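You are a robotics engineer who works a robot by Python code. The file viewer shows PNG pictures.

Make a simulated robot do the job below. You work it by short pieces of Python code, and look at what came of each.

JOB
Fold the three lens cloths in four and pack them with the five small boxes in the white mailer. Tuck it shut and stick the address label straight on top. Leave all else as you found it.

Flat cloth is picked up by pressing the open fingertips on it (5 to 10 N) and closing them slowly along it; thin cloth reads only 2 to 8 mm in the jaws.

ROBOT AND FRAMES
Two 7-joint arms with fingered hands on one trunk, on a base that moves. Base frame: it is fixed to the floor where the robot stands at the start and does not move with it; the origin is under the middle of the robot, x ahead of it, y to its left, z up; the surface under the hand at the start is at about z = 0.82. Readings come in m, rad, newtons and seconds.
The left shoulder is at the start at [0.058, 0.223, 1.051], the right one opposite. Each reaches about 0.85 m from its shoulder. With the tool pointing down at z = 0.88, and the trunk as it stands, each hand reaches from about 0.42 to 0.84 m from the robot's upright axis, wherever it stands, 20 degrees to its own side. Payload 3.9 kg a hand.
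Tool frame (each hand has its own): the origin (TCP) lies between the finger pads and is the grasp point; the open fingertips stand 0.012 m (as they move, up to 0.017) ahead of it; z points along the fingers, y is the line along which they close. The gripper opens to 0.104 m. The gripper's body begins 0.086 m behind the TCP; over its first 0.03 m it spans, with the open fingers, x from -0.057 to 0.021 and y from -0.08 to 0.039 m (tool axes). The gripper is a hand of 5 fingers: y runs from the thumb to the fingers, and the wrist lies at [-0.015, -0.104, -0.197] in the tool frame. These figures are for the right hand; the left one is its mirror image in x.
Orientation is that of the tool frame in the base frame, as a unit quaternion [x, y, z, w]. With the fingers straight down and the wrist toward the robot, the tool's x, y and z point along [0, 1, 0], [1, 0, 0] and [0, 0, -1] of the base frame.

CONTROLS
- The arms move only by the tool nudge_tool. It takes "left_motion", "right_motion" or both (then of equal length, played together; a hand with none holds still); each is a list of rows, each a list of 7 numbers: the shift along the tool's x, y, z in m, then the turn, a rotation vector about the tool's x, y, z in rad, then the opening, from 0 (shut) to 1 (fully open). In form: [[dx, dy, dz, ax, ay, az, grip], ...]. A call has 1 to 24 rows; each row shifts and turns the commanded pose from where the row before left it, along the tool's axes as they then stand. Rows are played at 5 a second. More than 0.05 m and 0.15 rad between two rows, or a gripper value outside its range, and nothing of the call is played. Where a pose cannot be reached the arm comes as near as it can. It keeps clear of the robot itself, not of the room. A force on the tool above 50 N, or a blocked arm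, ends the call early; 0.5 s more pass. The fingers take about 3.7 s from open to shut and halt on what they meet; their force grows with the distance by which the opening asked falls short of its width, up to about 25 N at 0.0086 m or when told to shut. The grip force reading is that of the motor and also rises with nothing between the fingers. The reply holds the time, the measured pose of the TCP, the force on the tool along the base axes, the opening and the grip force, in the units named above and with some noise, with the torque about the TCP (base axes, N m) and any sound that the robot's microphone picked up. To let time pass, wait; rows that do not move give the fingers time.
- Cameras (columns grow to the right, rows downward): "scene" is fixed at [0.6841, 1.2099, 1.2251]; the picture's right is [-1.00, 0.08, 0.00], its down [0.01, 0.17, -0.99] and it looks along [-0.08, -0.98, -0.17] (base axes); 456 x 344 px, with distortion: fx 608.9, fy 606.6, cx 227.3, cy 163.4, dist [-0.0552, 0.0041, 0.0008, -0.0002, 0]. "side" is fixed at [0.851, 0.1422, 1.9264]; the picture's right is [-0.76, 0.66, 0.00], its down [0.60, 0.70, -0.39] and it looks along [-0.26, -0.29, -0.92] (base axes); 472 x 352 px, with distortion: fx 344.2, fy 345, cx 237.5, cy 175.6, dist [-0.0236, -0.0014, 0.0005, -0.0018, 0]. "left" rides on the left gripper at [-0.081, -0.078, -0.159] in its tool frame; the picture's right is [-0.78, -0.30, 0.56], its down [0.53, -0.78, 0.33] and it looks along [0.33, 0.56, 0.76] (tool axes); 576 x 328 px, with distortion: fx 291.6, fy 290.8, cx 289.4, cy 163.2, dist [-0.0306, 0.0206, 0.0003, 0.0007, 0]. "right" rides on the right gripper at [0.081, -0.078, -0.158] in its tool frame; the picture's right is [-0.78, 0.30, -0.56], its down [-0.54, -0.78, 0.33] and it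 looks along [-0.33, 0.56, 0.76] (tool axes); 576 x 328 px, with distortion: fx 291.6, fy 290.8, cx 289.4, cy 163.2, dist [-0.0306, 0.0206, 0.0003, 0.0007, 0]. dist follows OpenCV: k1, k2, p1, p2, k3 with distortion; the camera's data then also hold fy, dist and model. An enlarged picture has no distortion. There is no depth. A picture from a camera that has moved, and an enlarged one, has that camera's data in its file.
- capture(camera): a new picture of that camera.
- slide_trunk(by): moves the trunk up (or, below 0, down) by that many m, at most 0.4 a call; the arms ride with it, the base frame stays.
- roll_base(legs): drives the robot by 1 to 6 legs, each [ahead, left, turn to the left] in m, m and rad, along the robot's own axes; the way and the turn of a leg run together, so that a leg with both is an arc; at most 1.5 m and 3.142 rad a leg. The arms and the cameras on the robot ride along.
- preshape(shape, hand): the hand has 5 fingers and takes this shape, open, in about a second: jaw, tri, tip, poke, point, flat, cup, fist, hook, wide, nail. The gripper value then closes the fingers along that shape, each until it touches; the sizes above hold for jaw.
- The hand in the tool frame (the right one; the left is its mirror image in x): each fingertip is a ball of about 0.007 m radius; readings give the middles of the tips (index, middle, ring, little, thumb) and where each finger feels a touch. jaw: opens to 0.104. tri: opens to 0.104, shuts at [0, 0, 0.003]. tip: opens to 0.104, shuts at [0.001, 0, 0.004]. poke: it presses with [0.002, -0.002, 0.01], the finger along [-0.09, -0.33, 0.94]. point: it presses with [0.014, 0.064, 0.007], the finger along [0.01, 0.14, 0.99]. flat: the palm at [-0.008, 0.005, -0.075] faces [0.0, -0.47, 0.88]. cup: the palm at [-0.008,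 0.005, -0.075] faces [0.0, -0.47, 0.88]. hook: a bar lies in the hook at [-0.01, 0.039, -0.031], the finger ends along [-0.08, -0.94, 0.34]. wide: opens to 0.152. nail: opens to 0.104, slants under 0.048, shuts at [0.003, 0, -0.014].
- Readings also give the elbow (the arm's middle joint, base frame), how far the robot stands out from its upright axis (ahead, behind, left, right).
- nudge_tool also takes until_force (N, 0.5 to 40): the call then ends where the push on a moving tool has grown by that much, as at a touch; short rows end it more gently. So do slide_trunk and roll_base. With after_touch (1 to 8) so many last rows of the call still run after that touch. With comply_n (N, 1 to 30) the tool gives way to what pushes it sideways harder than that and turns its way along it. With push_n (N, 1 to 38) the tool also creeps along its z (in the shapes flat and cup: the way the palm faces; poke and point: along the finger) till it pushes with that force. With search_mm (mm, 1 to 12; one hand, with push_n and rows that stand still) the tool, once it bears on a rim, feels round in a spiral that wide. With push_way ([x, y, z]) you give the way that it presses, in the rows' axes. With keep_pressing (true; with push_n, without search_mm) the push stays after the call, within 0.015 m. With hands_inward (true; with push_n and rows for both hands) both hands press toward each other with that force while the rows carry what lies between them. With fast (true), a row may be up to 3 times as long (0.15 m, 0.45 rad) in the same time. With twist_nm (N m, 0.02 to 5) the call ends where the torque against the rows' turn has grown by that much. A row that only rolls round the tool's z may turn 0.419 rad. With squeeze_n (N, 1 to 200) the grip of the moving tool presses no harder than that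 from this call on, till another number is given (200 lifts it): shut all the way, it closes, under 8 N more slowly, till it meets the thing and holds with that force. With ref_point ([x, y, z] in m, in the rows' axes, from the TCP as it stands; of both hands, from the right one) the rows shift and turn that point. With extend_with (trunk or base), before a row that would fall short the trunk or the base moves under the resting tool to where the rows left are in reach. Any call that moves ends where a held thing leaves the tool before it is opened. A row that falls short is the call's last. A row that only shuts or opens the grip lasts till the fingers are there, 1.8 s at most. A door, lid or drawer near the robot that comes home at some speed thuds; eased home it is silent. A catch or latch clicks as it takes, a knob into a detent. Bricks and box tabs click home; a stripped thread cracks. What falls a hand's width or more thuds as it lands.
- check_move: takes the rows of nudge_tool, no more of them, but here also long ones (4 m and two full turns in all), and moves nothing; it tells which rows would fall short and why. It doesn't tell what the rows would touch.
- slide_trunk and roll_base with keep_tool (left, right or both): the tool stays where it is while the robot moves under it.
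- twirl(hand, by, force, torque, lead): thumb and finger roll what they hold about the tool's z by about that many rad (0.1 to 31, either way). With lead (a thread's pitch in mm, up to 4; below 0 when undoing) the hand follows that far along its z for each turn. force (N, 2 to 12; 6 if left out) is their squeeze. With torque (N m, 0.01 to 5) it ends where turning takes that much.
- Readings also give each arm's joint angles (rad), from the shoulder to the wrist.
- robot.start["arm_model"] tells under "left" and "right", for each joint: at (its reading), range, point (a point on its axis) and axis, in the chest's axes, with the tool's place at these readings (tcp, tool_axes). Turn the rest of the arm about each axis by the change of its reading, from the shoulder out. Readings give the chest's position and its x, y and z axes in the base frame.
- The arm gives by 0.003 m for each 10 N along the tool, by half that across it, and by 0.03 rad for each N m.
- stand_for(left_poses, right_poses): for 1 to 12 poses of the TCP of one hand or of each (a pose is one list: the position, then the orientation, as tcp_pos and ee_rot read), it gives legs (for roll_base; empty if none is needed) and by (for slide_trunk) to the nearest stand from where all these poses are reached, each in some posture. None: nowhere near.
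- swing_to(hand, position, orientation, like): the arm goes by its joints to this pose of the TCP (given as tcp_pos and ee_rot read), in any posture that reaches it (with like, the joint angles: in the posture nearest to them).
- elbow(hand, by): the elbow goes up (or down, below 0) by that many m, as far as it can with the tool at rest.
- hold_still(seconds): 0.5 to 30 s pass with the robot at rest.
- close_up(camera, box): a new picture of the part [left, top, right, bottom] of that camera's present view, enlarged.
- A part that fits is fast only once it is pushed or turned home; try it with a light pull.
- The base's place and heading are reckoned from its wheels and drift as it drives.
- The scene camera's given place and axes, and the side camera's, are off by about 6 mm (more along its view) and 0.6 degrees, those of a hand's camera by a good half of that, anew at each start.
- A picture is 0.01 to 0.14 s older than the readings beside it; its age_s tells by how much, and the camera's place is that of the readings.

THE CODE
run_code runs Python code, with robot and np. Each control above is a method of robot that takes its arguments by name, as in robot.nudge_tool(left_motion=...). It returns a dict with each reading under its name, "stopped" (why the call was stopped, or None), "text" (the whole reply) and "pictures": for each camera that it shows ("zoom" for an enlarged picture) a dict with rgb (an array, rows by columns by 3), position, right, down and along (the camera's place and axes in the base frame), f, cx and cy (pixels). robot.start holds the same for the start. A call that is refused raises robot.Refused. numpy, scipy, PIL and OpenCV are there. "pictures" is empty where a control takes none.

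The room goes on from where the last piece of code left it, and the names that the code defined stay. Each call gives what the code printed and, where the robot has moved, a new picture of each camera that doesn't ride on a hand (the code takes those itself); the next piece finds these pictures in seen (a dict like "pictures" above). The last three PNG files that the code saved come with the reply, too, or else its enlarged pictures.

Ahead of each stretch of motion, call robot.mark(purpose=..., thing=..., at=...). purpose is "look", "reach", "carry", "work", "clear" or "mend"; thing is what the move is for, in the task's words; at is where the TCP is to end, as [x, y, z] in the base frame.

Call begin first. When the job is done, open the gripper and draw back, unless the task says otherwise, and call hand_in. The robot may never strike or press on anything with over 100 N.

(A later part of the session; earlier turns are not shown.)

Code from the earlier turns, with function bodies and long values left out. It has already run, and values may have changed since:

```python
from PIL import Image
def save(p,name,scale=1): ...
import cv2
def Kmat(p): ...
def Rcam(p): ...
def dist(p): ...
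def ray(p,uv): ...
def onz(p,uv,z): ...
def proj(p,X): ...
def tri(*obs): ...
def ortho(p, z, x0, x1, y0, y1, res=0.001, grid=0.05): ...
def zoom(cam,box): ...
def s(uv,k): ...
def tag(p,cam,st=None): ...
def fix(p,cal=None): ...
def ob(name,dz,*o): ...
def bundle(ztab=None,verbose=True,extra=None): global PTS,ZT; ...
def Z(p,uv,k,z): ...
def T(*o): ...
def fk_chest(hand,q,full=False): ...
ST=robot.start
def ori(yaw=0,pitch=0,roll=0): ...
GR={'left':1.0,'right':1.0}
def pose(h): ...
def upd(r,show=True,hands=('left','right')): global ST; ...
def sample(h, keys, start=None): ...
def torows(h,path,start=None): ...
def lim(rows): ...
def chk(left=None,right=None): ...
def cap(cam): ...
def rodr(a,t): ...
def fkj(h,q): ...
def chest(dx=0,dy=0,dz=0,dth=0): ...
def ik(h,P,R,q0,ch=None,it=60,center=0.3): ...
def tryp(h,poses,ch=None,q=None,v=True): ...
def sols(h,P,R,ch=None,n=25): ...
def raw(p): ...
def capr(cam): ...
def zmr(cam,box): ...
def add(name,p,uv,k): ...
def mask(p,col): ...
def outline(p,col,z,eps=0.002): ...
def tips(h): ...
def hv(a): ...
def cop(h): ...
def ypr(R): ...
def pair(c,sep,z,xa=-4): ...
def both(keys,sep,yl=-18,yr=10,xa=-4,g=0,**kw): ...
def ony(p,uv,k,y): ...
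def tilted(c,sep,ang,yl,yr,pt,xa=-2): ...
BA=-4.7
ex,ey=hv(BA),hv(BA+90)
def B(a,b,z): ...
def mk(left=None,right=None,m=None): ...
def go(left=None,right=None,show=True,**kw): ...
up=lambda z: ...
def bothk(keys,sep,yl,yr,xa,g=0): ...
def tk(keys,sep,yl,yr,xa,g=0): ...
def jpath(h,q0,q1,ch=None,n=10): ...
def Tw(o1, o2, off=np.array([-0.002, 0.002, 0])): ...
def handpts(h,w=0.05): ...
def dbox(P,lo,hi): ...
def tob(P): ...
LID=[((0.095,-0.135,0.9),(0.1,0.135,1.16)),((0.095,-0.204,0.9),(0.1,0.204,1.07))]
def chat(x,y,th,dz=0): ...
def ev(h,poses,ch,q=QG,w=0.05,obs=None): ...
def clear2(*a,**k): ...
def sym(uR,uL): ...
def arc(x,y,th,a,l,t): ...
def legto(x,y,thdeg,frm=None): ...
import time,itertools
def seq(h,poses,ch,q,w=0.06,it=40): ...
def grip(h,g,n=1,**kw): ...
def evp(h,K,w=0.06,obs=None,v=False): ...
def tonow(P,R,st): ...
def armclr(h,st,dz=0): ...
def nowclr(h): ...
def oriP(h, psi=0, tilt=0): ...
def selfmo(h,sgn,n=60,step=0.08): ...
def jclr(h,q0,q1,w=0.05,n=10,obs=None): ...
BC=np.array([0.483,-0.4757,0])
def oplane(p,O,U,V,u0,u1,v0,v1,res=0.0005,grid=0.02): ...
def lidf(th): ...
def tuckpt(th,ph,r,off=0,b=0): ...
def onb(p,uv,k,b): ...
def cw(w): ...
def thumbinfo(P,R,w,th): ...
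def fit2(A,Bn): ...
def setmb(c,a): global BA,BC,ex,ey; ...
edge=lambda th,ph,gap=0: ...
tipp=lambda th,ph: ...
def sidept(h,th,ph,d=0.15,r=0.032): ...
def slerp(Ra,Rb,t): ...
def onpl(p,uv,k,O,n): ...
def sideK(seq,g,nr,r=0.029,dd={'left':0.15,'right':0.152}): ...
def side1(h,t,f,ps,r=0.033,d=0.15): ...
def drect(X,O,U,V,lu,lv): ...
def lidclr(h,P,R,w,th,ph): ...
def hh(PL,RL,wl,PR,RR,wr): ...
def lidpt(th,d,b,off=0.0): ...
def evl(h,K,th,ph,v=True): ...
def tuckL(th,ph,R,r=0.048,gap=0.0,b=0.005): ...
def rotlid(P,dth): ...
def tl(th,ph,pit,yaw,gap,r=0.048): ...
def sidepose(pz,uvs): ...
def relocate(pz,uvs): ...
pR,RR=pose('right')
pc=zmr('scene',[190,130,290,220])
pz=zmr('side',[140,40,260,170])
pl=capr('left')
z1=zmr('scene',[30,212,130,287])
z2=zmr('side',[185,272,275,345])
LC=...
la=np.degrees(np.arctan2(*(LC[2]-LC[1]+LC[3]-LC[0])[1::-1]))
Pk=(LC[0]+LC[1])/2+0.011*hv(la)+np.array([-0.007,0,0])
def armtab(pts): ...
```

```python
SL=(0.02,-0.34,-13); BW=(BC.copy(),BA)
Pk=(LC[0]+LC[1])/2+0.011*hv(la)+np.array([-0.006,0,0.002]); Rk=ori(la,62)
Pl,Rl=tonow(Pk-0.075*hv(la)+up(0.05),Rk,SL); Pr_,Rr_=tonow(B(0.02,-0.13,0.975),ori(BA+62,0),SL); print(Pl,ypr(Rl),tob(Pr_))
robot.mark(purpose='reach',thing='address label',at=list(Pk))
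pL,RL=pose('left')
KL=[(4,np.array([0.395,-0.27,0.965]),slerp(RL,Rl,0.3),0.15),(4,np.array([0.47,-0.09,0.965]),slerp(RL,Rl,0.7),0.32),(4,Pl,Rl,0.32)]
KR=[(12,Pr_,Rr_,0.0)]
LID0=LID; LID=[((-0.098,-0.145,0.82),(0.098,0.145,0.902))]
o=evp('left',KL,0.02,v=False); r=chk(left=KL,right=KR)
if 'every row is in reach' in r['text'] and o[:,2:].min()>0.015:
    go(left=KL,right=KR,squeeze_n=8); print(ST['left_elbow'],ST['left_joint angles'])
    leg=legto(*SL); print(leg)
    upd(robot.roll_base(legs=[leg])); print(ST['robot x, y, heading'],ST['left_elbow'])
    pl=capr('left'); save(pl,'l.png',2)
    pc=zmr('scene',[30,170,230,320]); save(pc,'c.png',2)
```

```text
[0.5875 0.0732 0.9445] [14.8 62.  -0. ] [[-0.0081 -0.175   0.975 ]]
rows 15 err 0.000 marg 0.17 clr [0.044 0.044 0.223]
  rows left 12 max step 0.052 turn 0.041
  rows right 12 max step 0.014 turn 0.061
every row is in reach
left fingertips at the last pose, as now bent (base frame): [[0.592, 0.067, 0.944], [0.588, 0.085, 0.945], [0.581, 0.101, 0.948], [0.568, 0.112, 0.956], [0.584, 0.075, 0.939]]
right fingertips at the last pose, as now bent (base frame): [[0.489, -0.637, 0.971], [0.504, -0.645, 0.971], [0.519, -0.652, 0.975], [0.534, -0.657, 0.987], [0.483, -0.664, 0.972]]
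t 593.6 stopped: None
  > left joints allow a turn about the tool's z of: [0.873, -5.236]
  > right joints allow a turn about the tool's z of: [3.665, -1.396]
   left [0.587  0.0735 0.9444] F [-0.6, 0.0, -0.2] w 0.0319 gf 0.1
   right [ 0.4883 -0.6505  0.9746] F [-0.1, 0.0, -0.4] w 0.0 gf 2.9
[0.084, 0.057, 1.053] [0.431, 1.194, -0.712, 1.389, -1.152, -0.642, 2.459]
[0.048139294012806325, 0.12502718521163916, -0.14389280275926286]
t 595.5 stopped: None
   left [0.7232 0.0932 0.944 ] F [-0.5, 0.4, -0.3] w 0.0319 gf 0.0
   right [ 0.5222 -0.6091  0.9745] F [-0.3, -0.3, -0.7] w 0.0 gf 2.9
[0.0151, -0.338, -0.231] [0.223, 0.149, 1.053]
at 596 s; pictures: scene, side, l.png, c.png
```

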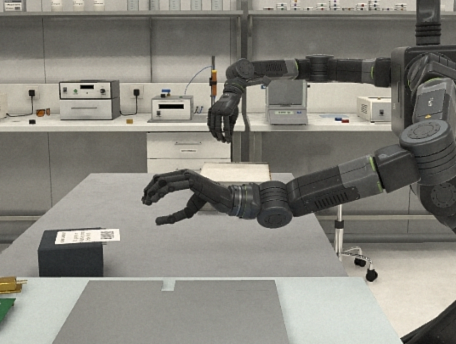

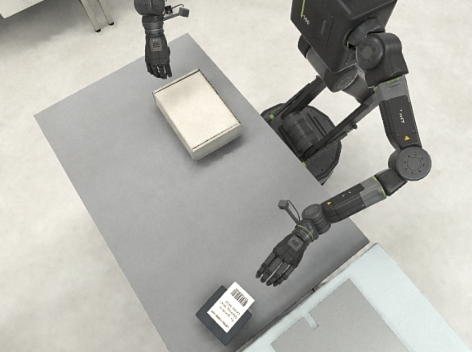

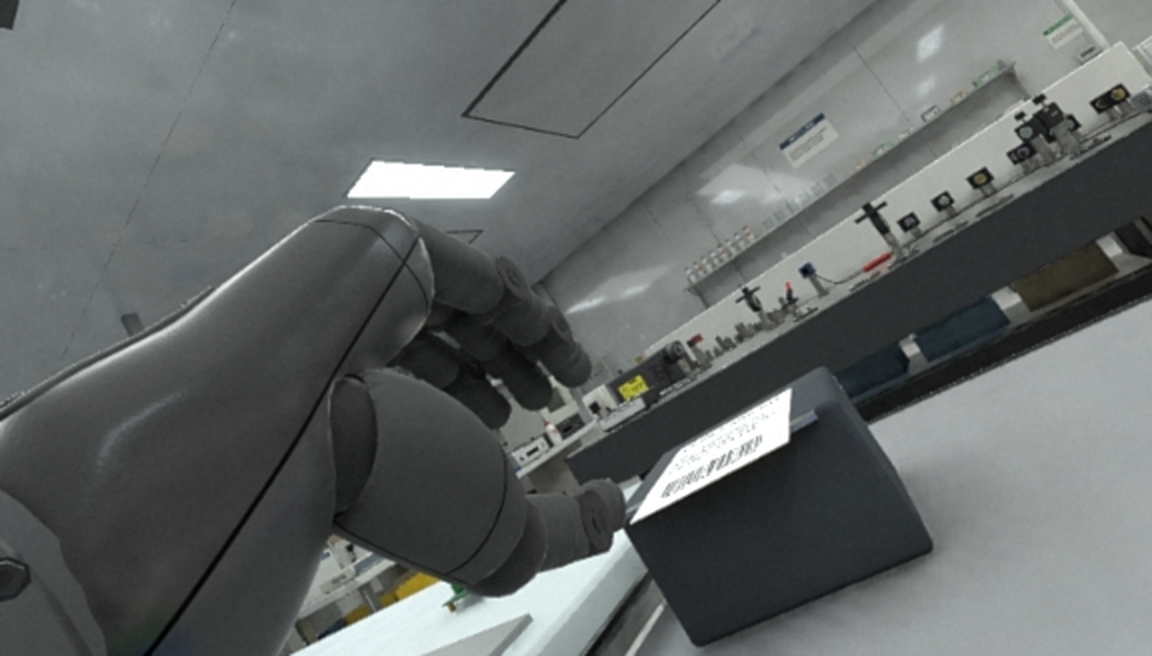

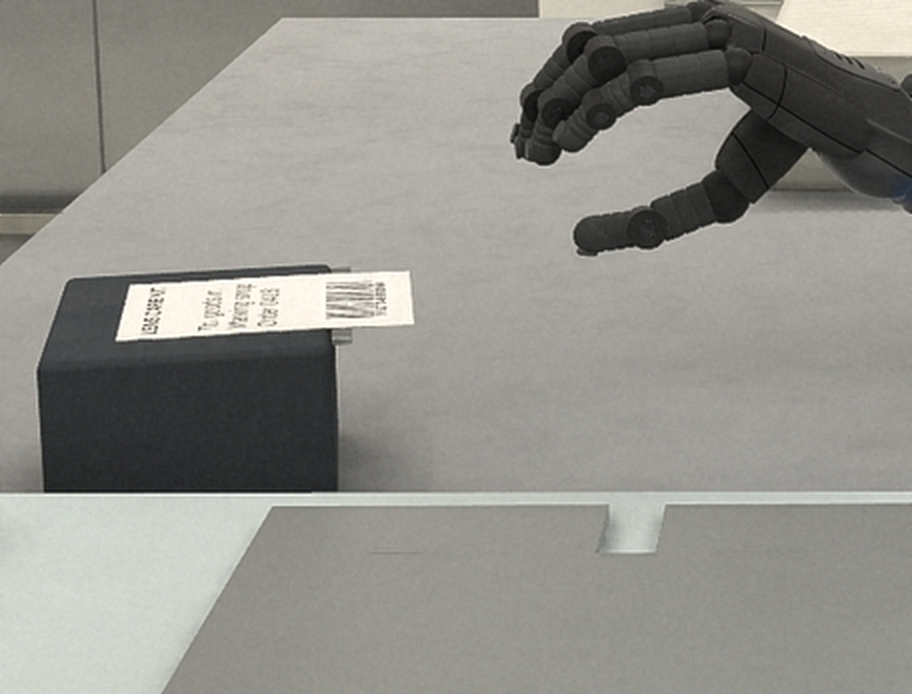

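```python
pz=zmr('side',[205,225,325,315]); 
tp=tips('left'); print(tp)
def mark(p,X,k=2,col=(255,0,0)):
    im=np.array(Image.fromarray(p['rgb']).resize((p['rgb'].shape[1]*k,p['rgb'].shape[0]*k),Image.LANCZOS))
    for uv in proj(fix(p),X):
        c=((uv+0.5)*k-0.5).round().astype(int); cv2.circle(im,tuple(int(v) for v in c),3,col,-1)
    return im
save(mark(pz,tp),'z.png'); save(mark(pc,tp),'c.png'); save(mark(pl,np.vstack([LC,tp])),'l.png')
for uv in [(788,441),(632,523),(791,388)]: print(Z(pl,uv,2,0.8925).round(4))
print(Z(pl,(933,549),2,0.82).round(4),Z(pl,(698,647),2,0.82).round(4))
```

```text
[[0.7385 0.0886 0.9627]
 [0.7368 0.1055 0.9634]
 [0.7318 0.1222 0.9651]
 [0.7199 0.1354 0.9723]
 [0.7143 0.0924 0.9212]]
[0.8087 0.0613 0.8925]
[0.7983 0.1423 0.8925]
[0.9376 0.0755 0.8925]
[0.8309 0.04   0.82  ] [0.817  0.1585 0.82  ]
at 596 s; pictures: z.png, c.png, l.png
```

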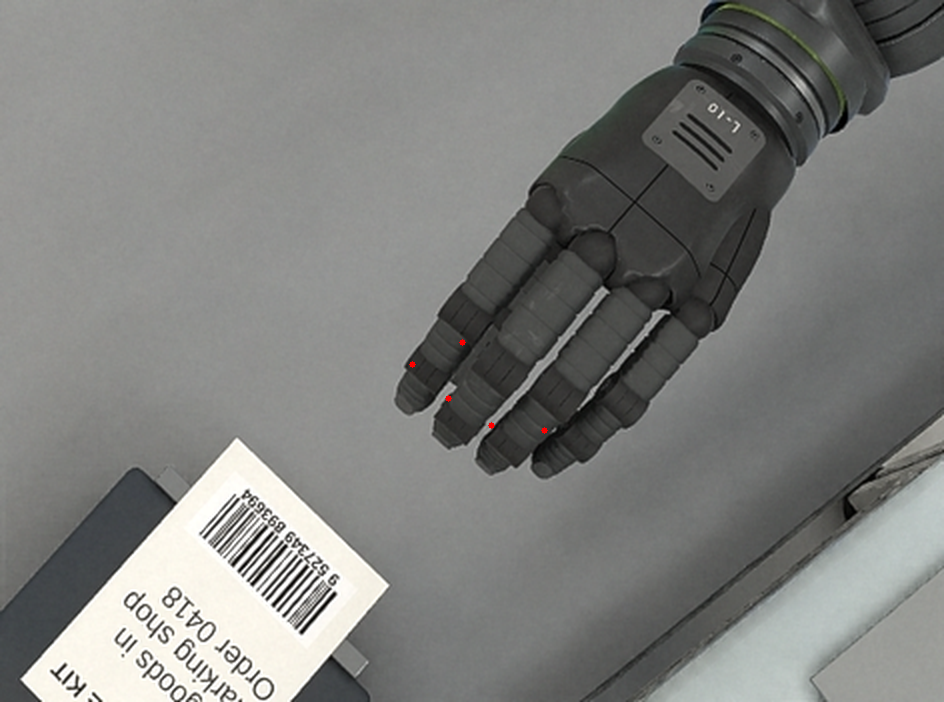

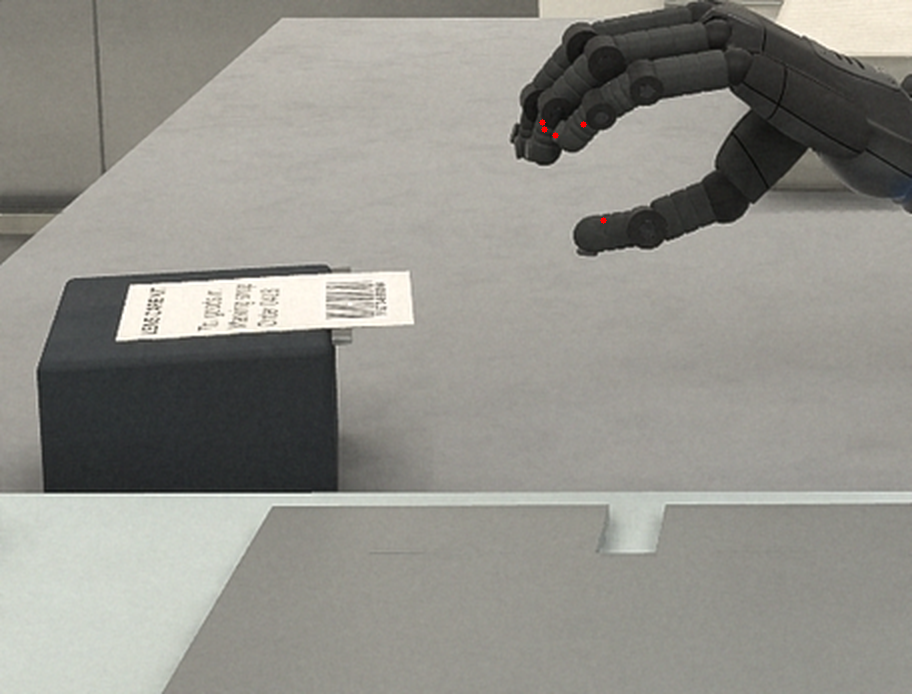

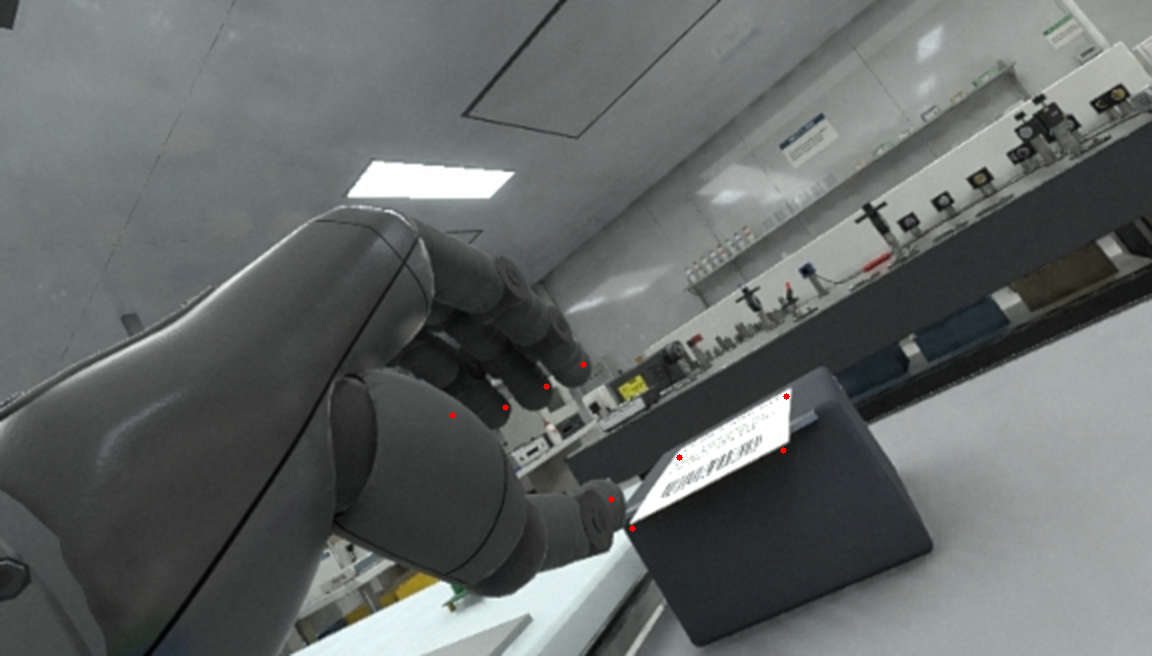

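```python
print(pose('left'),pose('right'),GR)
pl=capr('left'); save(pl,'l.png',2)
ps=zmr('scene',[30,170,230,320]); save(ps,'s.png',1)
pd=capr('side'); save(pd,'d.png',2)
print(LC,Pk)
```

```text
(array([0.7232, 0.0932, 0.944 ]), array([[-0.1099,  0.4654,  0.8782],
       [ 0.9939,  0.0546,  0.0955],
       [-0.0035,  0.8834, -0.4686]])) (array([ 0.5222, -0.6091,  0.9745]), array([[-0.8211,  0.5708, -0.0019],
       [ 0.5708,  0.8211,  0.0006],
       [ 0.0019, -0.0006, -1.    ]])) {'left': 0.32, 'right': 0.0}
[[0.7975 0.0623 0.8925]
 [0.7889 0.138  0.8925]
 [0.9024 0.1511 0.8929]
 [0.9111 0.0753 0.8936]] [0.7981 0.1014 0.8945]
at 596 s; pictures: l.png, s.png, d.png
```

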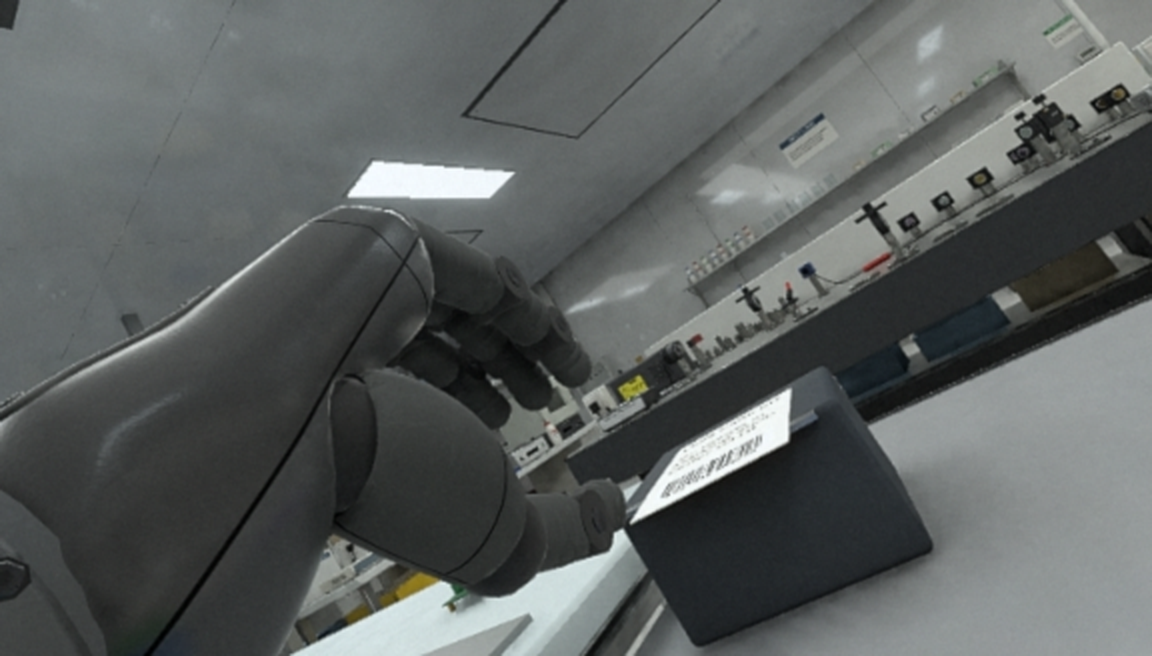

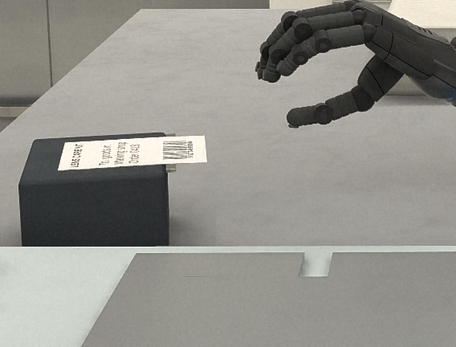

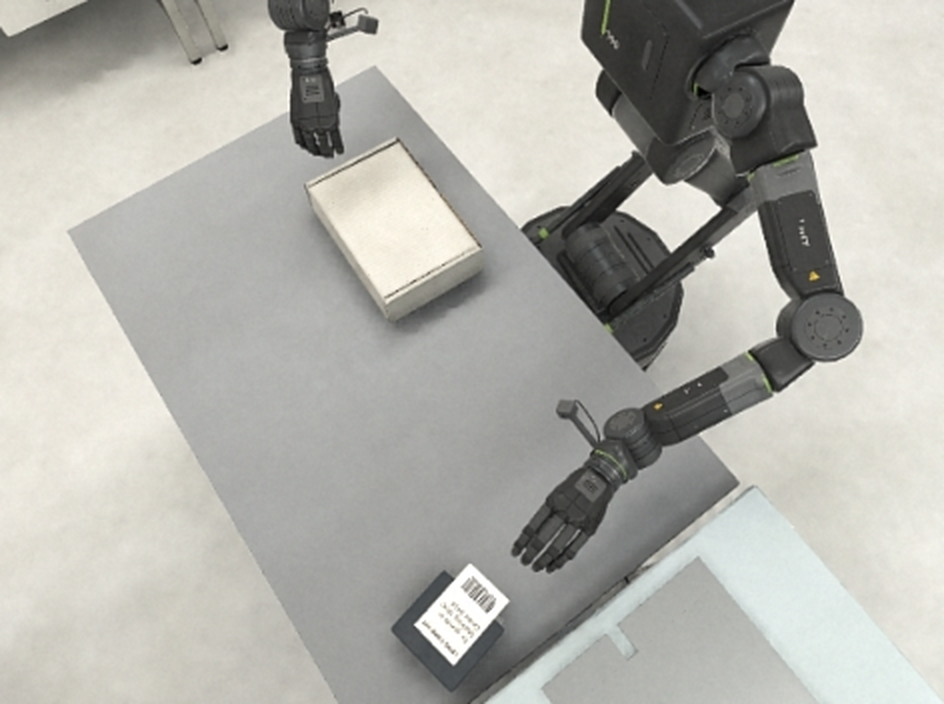

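```python
print(tips('left'))
print(np.array(ST['left_fingertips']))
Rk=ori(6.55,62)
ul=np.array([np.cos(np.radians(6.55)),np.sin(np.radians(6.55)),0]); vl=np.array([-ul[1],ul[0],0])
Pk=np.array([0.798,0.098,0.898])
pl=capr('left'); f=fix(pl)
print(f['position'],f['right'],f['down'],f['along'])
for uv in [(631,522),(788,441),(792,390),(683,447)]:
    for z in (0.8925,0.896,0.899): print(uv,z,Z(pl,uv,2,z))
```

```text
[[0.7385 0.0886 0.9627]
 [0.7368 0.1055 0.9634]
 [0.7318 0.1222 0.9651]
 [0.7199 0.1354 0.9723]
 [0.7143 0.0924 0.9212]]
[[-0.0063  0.0234  0.0042]
 [ 0.0107  0.0241  0.004 ]
 [ 0.0278  0.0242  0.0004]
 [ 0.0422  0.0258 -0.0121]
 [ 0.0003 -0.0243  0.0028]]
[ 0.5567 -0.0063  0.9484] [ 0.4327 -0.7341 -0.5233] [-0.1339  0.5217 -0.8426] [0.8915 0.4347 0.1274]
(631, 522) 0.8925 [0.801  0.1441 0.8925]
(631, 522) 0.896 [0.7857 0.1347 0.896 ]
(631, 522) 0.899 [0.7726 0.1266 0.899 ]
(788, 441) 0.8925 [0.8087 0.0613 0.8925]
(788, 441) 0.896 [0.7929 0.0571 0.896 ]
(788, 441) 0.899 [0.7794 0.0534 0.899 ]
(792, 390) 0.8925 [0.9283 0.0737 0.8925]
(792, 390) 0.896 [0.9051 0.0687 0.896 ]
(792, 390) 0.899 [0.8851 0.0644 0.899 ]
(683, 447) 0.8925 [0.9323 0.1581 0.8925]
(683, 447) 0.896 [0.9088 0.1478 0.896 ]
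(683, 447) 0.899 [0.8886 0.139  0.899 ]
at 596 s; pictures: none, as the robot has not moved
```

```python
Pk=np.array([0.800,0.0974,0.8985])
P0=Pk-0.04*ul
K=[(4,P0,Rk,0.32)]
chk(K,None); o=evp('left',K)
chk(K+[(3,Pk,Rk,0.32)],None)
robot.mark(purpose='reach',thing='address label',at=[float(x) for x in Pk])
r=go(left=K,until_force=8) if False else go(left=K)
print(ST['left_elbow'] if 'left_elbow' in ST else [k for k in ST if 'elbow' in k])
pl=capr('left'); save(pl,'l.png',2)
ps=zmr('scene',[60,200,180,290]); save(ps,'s.png',2)
pd=zmr('side',[190,230,310,350]); save(pd,'d.png',2)
print(tips('left'))
```

```text
rows left 4 max step 0.015 turn 0.001
every row is in reach
left fingertips at the last pose, as now bent (base frame): [[0.775, 0.088, 0.918], [0.773, 0.105, 0.918], [0.768, 0.122, 0.92], [0.757, 0.134, 0.928], [0.751, 0.092, 0.876]]
rows 4 err 0.000 marg 0.35 clr [0.304 0.304 0.367]
  rows left 7 max step 0.019 turn 0.001
every row is in reach
left fingertips at the last pose, as now bent (base frame): [[0.814, 0.093, 0.918], [0.813, 0.11, 0.918], [0.807, 0.126, 0.92], [0.796, 0.139, 0.928], [0.79, 0.096, 0.876]]
t 597.4 stopped: None
  > left joints allow a turn about the tool's z of: [0.698, -4.887]
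   left [0.7607 0.0924 0.8992] F [-0.6, 0.3, -0.3] w 0.0319 gf 0.1
[0.256, 0.11, 1.014]
[[0.776  0.0878 0.9179]
 [0.7743 0.1048 0.9186]
 [0.7692 0.1214 0.9203]
 [0.7574 0.1346 0.9275]
 [0.7518 0.0916 0.8764]]
at 597 s; pictures: scene, side, l.png, s.png, d.png
```

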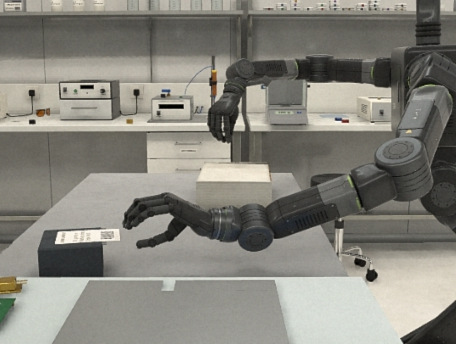

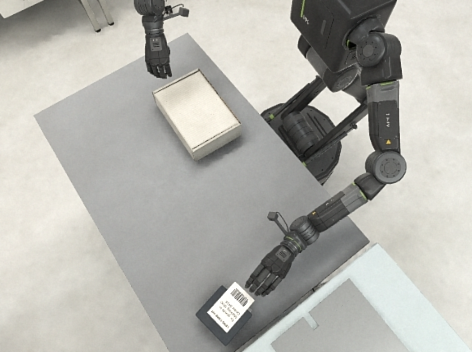

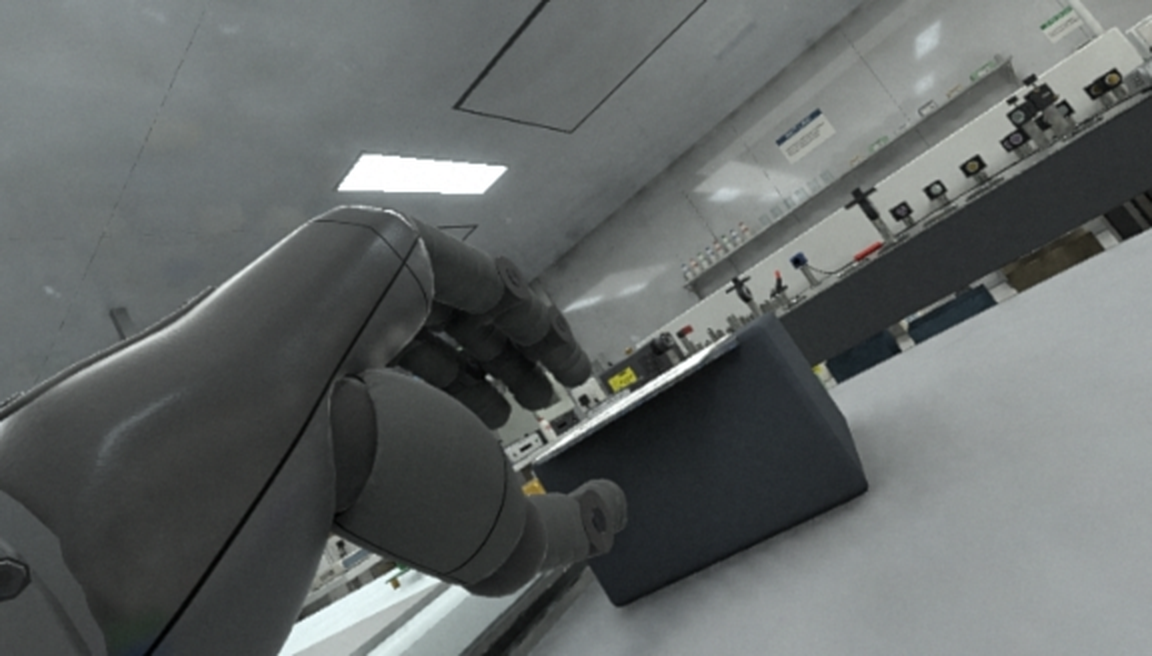

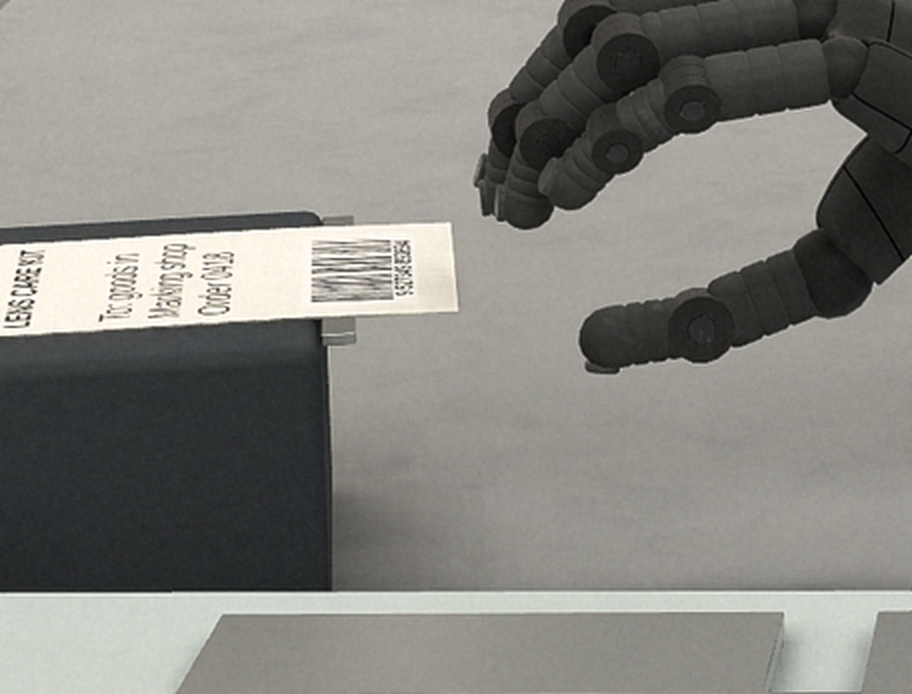

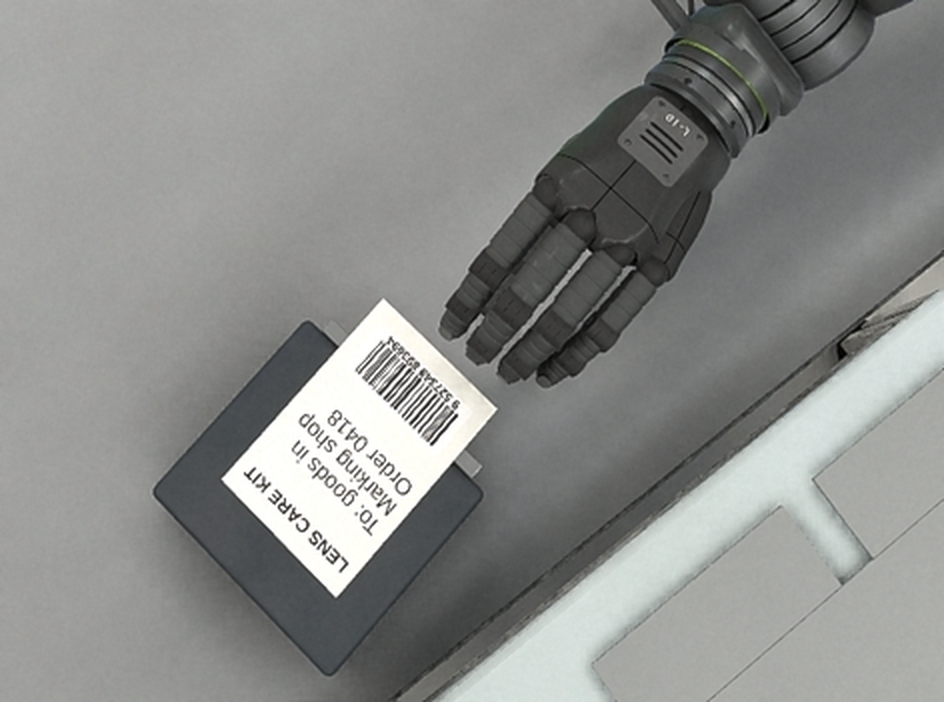

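```python
Pk=np.array([0.8015,0.0976,0.898])
r=go(left=[(3,Pk,Rk,0.2)],until_force=5)
ps=zmr('scene',[60,200,180,290]); save(ps,'s.png',2)
pl=capr('left'); save(pl,'l.png',2)
print(tips('left'))
```

```text
t 599.6 stopped: None
  > left joints allow a turn about the tool's z of: [0.175, -3.491]
   left [0.8015 0.0982 0.8982] F [-1.0, 0.3, -0.2] w 0.0218 gf 0.1
[[0.8138 0.0936 0.9107]
 [0.8109 0.1106 0.9128]
 [0.8066 0.1267 0.9139]
 [0.7956 0.1401 0.9215]
 [0.7952 0.0973 0.8807]]
at 600 s; pictures: scene, side, s.png, l.png
```

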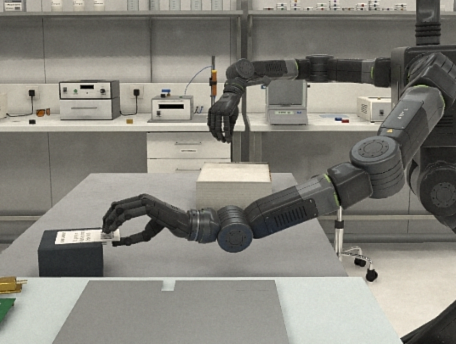

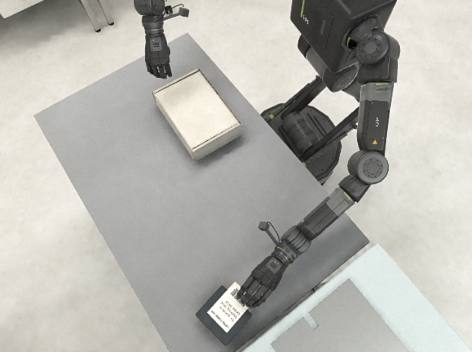

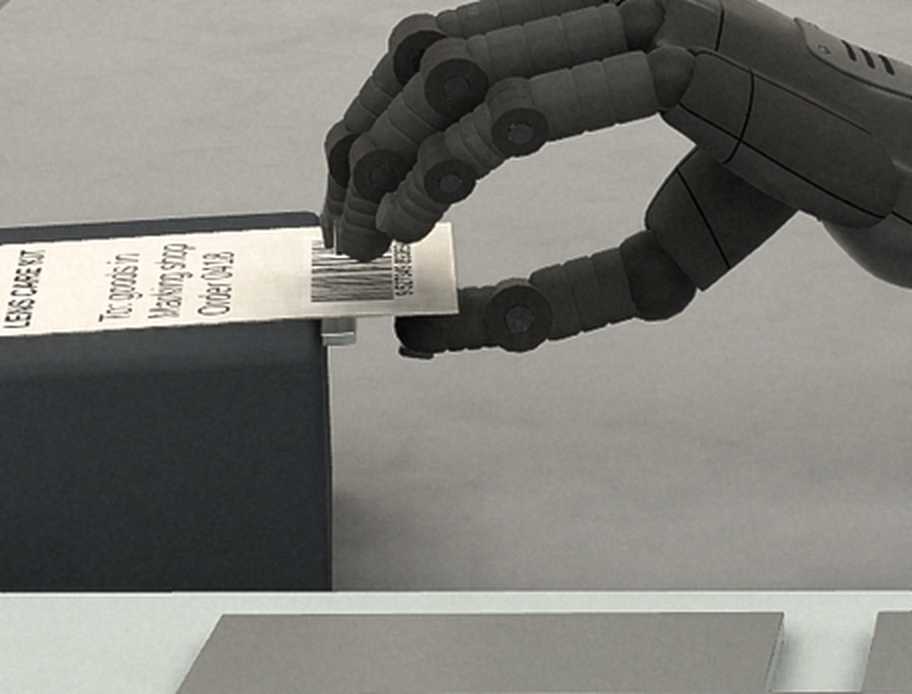

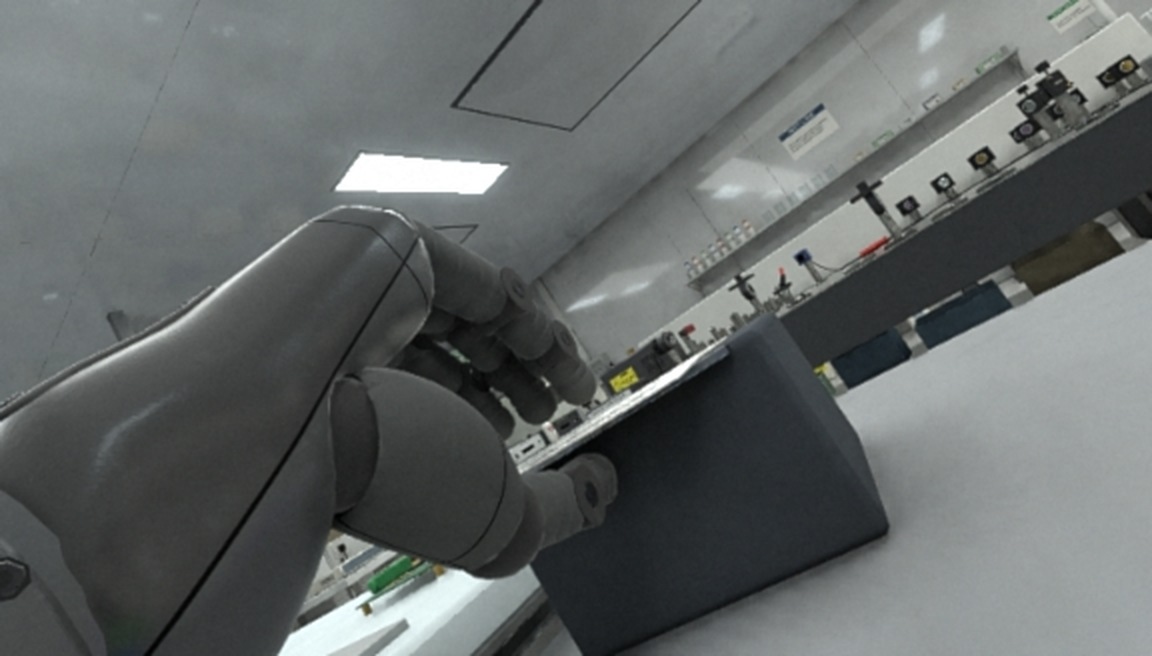

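```python
r=grip('left',0.0,2,squeeze_n=8)
print(r['text'])
ps=zmr('scene',[60,200,180,290]); save(ps,'s.png',2)
pl=capr('left'); save(pl,'l.png',2)
print(tips('left'))
```

```text
t 601.4 stopped: None
  > left_touch: [[-0.0058, 0.0021, 0.0047], [0.0116, 0.0024, 0.0068], [0.0269, 0.0002, 0.0032], -, [-0.0014, -0.0031, -0.0033]]
  > left joints allow a turn about the tool's z of: [0.175, -3.491]
   left [0.8015 0.0985 0.8994] F [0.7, 0.7, 2.1] w 0.001 gf 8.0
time: 601.4
left_tcp_pos: [0.8015, 0.0985, 0.8994]
left_ee_rot: [0.57, 0.64, 0.388, 0.34]
left_ft_force: [0.7, 0.7, 2.1]
left_mean force: [-0.85, 0.37, 0.46]
left_moment: [0.14, -0.11, 0.03]
left_grip_width: 0.001
left_grasp_force: 8.0
left_shape: jaw
left_fingertips: [[-0.0059, 0.0063, 0.0036], [0.0113, 0.0068, 0.004], [0.0266, 0.0051, 0.0009], [0.0426, 0.0026, -0.0113], [-0.0009, -0.007, 0.0017]]
left_touch: [[-0.0058, 0.0021, 0.0047], [0.0116, 0.0024, 0.0068], [0.0269, 0.0002, 0.0032], -, [-0.0014, -0.0031, -0.0033]]
left_joint angles: [0.744, 0.89, -0.852, 0.817, -1.644, -0.532, 2.854]
left_elbow: [0.295, 0.076, 1.012]
right_tcp_pos: [0.5224, -0.609, 0.9742]
right_ee_rot: [0.299, 0.954, 0.0, -0.001]
right_ft_force: [-0.2, -0.2, -0.3]
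right_mean force: [-0.13, -0.24, -0.33]
right_moment: [0.05, -0.03, -0.01]
right_grip_width: 0.0
right_grasp_force: 3.2
right_shape: jaw
right_fingertips: [[0.0061, 0.0059, 0.0039], [-0.0116, 0.0055, 0.0031], [-0.0283, 0.0046, -0.0004], [-0.0429, 0.0066, -0.0113], [0.0, -0.0043, 0.0032]]
right_joint angles: [1.656, 0.733, -1.63, 1.422, 1.965, -0.991, -0.618]
right_elbow: [0.194, -0.82, 1.18]
left joints allow a turn about the tool's z of: [0.175, -3.491]
trunk travel left (down, up): [-0.286, 0.106]
robot x, y, heading: [0.0151, -0.338, -0.231]
stands out: [0.68, 0.38, 0.65, 0.5]
chest position: [0.0042, -0.3358, 1.1708]
chest axes: [[0.9728, -0.2277, -0.0434], [0.2279, 0.9737, -0.0008], [0.0425, -0.0091, 0.9991]]
[[0.8083 0.0933 0.9032]
 [0.8068 0.1105 0.9036]
 [0.8015 0.1253 0.9037]
 [0.7877 0.1397 0.9073]
 [0.7998 0.0974 0.8924]]
at 601 s; pictures: scene, side, s.png, l.png
```

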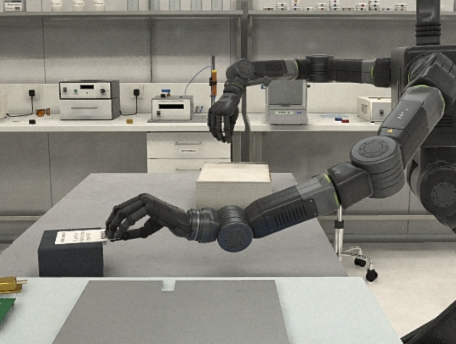

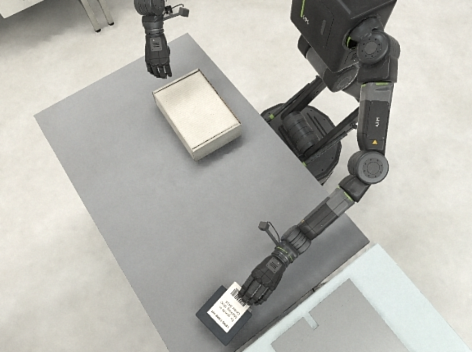

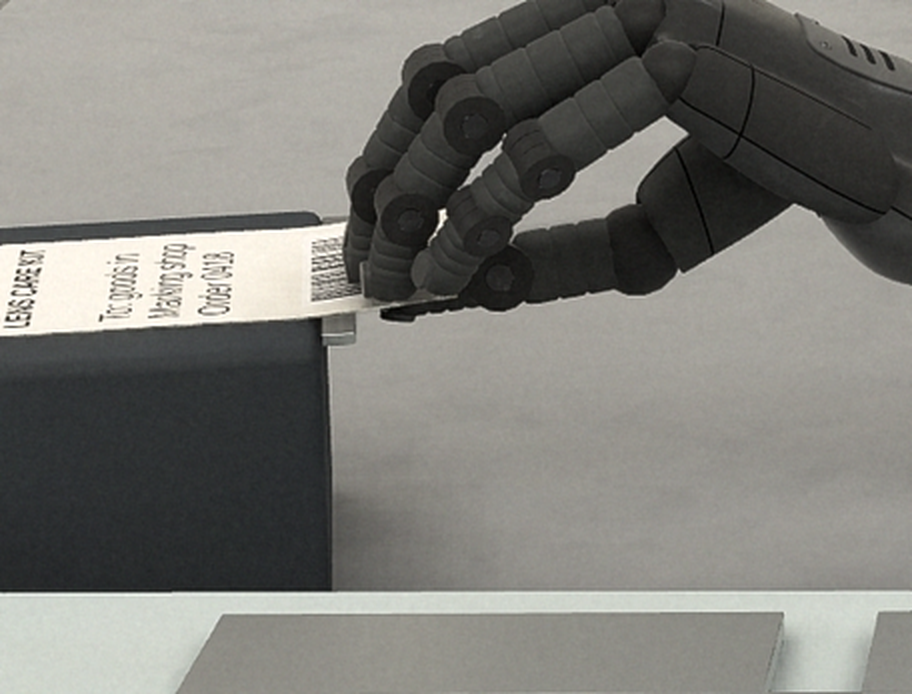

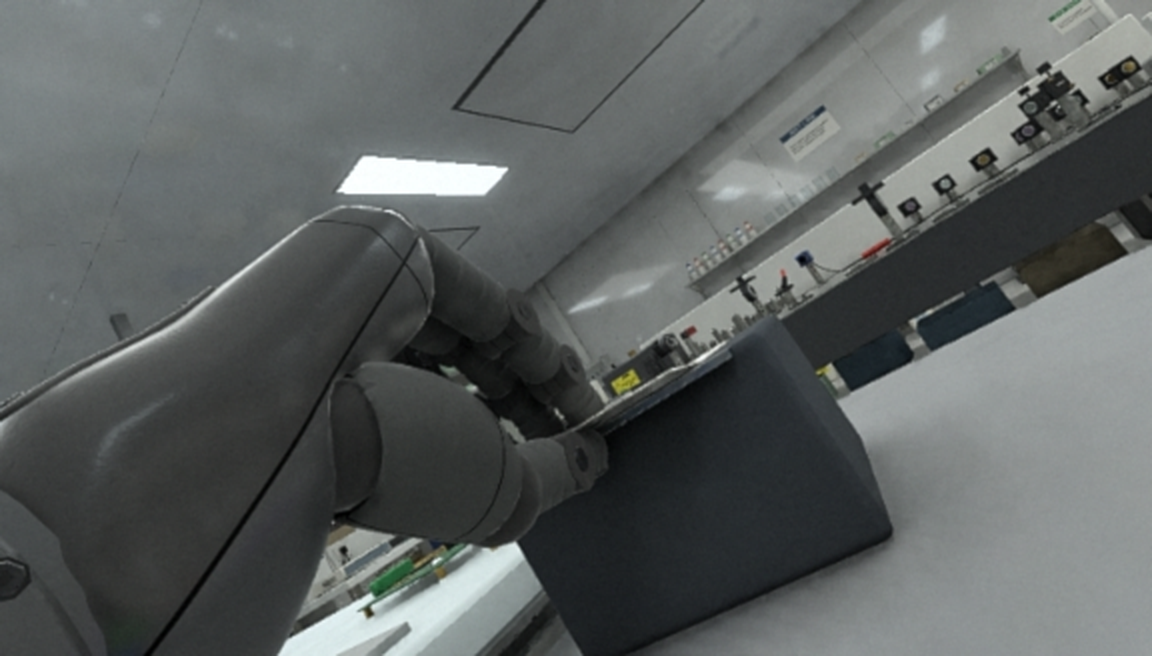

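```python
p,R=pose('left')
P1=p+0.003*ul+[0,0,0.015]
P2=p+0.02*ul+[0,0,0.075]
K=[(2,P1,Rk,0.0),(6,P2,Rk,0.0)]
chk(K,None)
robot.mark(purpose='work',thing='address label: peel it off the printer',at=[float(x) for x in P2])
r=go(left=K,until_force=6)
ps=zmr('scene',[20,160,180,280]); save(ps,'s.png',2)
pl=capr('left'); save(pl,'l.png',2)
pd=zmr('side',[190,230,310,350]); save(pd,'d.png',2)
```

```text
rows left 8 max step 0.012 turn 0.005
every row is in reach
left fingertips at the last pose, as now bent (base frame): [[0.827, 0.095, 0.976], [0.826, 0.112, 0.977], [0.821, 0.128, 0.977], [0.807, 0.141, 0.981], [0.819, 0.1, 0.966]]
t 605.1 stopped: None
  > left_touch: [[-0.0065, 0.0002, 0.0027], [0.0076, 0.0014, 0.0033], -, -, [-0.0009, -0.0002, 0.0026]]
  > left joints allow a turn about the tool's z of: [0.175, -2.967]
   left [0.8207 0.1005 0.9735] F [-0.6, 0.1, -0.4] w 0.0 gf 5.3
at 605 s; pictures: scene, side, s.png, l.png, d.png
```

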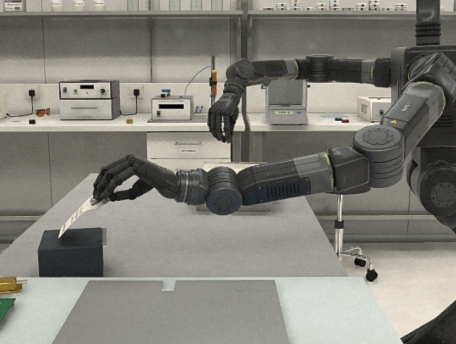

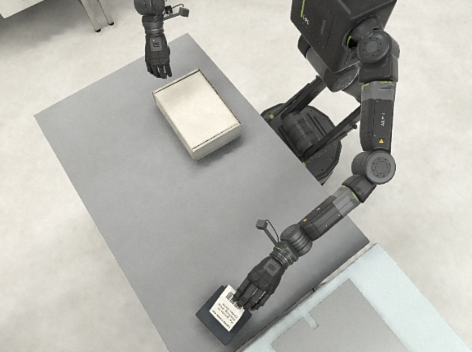

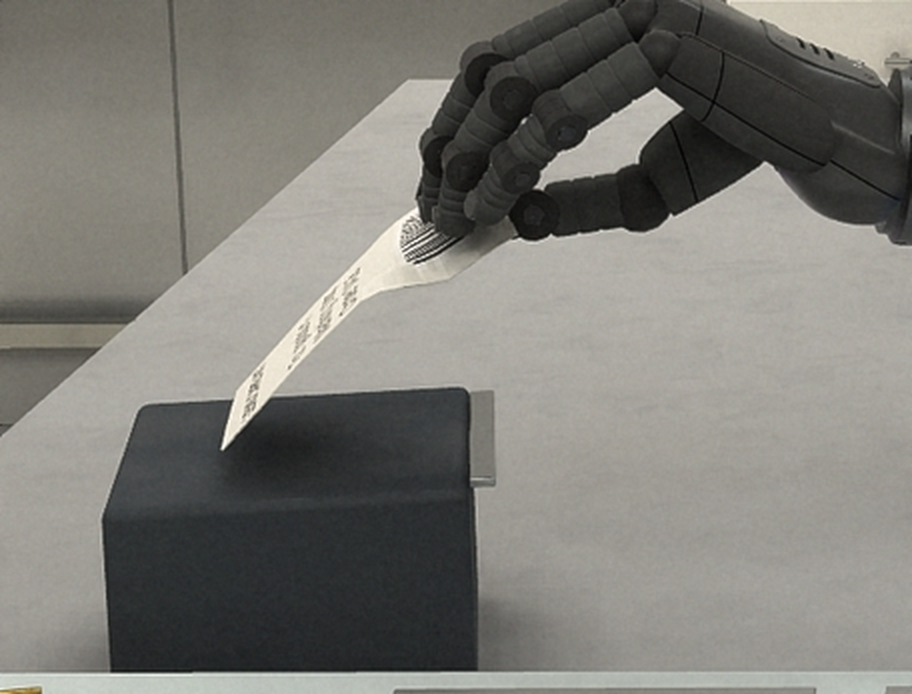

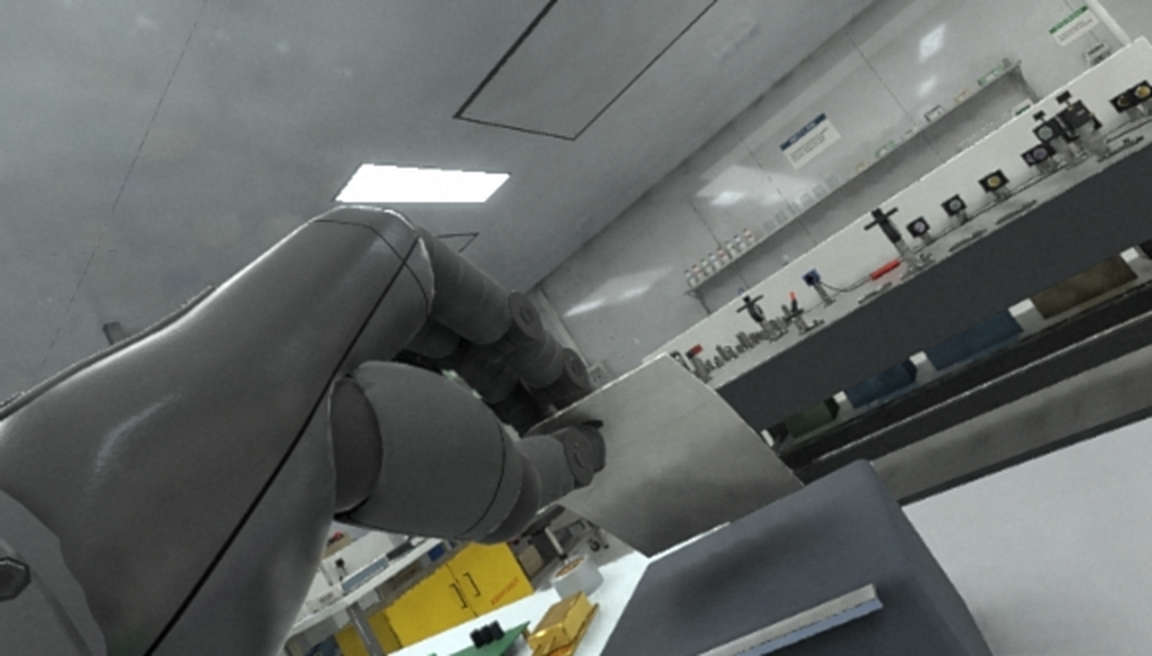

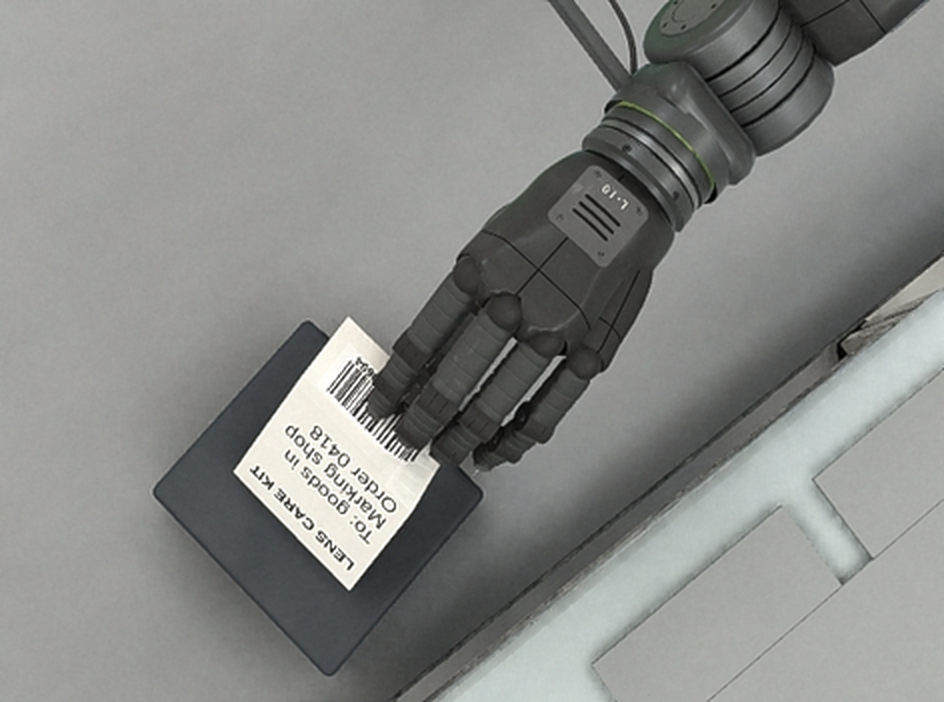

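```python
def tri(obs):
    A=np.zeros((3,3)); b=np.zeros(3); rays=[]
    for p,uv,k in obs:
        X0=Z(p,uv,k,0.5); O=np.array(fix(p)['position']); d=X0-O; d/=np.linalg.norm(d)
        M=np.eye(3)-np.outer(d,d); A+=M; b+=M@O; rays.append((M,O))
    X=np.linalg.solve(A,b); return X,[round(float(np.linalg.norm(M@(X-O))),4) for M,O in rays]
for nm,a,b,c in [('y+',(222,449),(349,589),(648,557)),('y-',(236,392),(234,472),(803,486))]:
    print(nm,tri([(ps,a,2),(pd,b,2)]),tri([(ps,a,2),(pd,b,2),(pl,c,2)]))
pr=capr('right'); save(pr,'r.png',2)
pz=zmr('side',[140,40,260,170]); save(pz,'z.png',2)
```

```text
y+ (array([0.8951, 0.1521, 0.9039]), [0.0002, 0.0002]) (array([0.8952, 0.1521, 0.9044]), [0.0006, 0.0001, 0.0006])
y- (array([0.9045, 0.077 , 0.9007]), [0.0001, 0.0001]) (array([0.905 , 0.0756, 0.9014]), [0.001, 0.0015, 0.0021])
at 605 s; pictures: r.png, z.png
```

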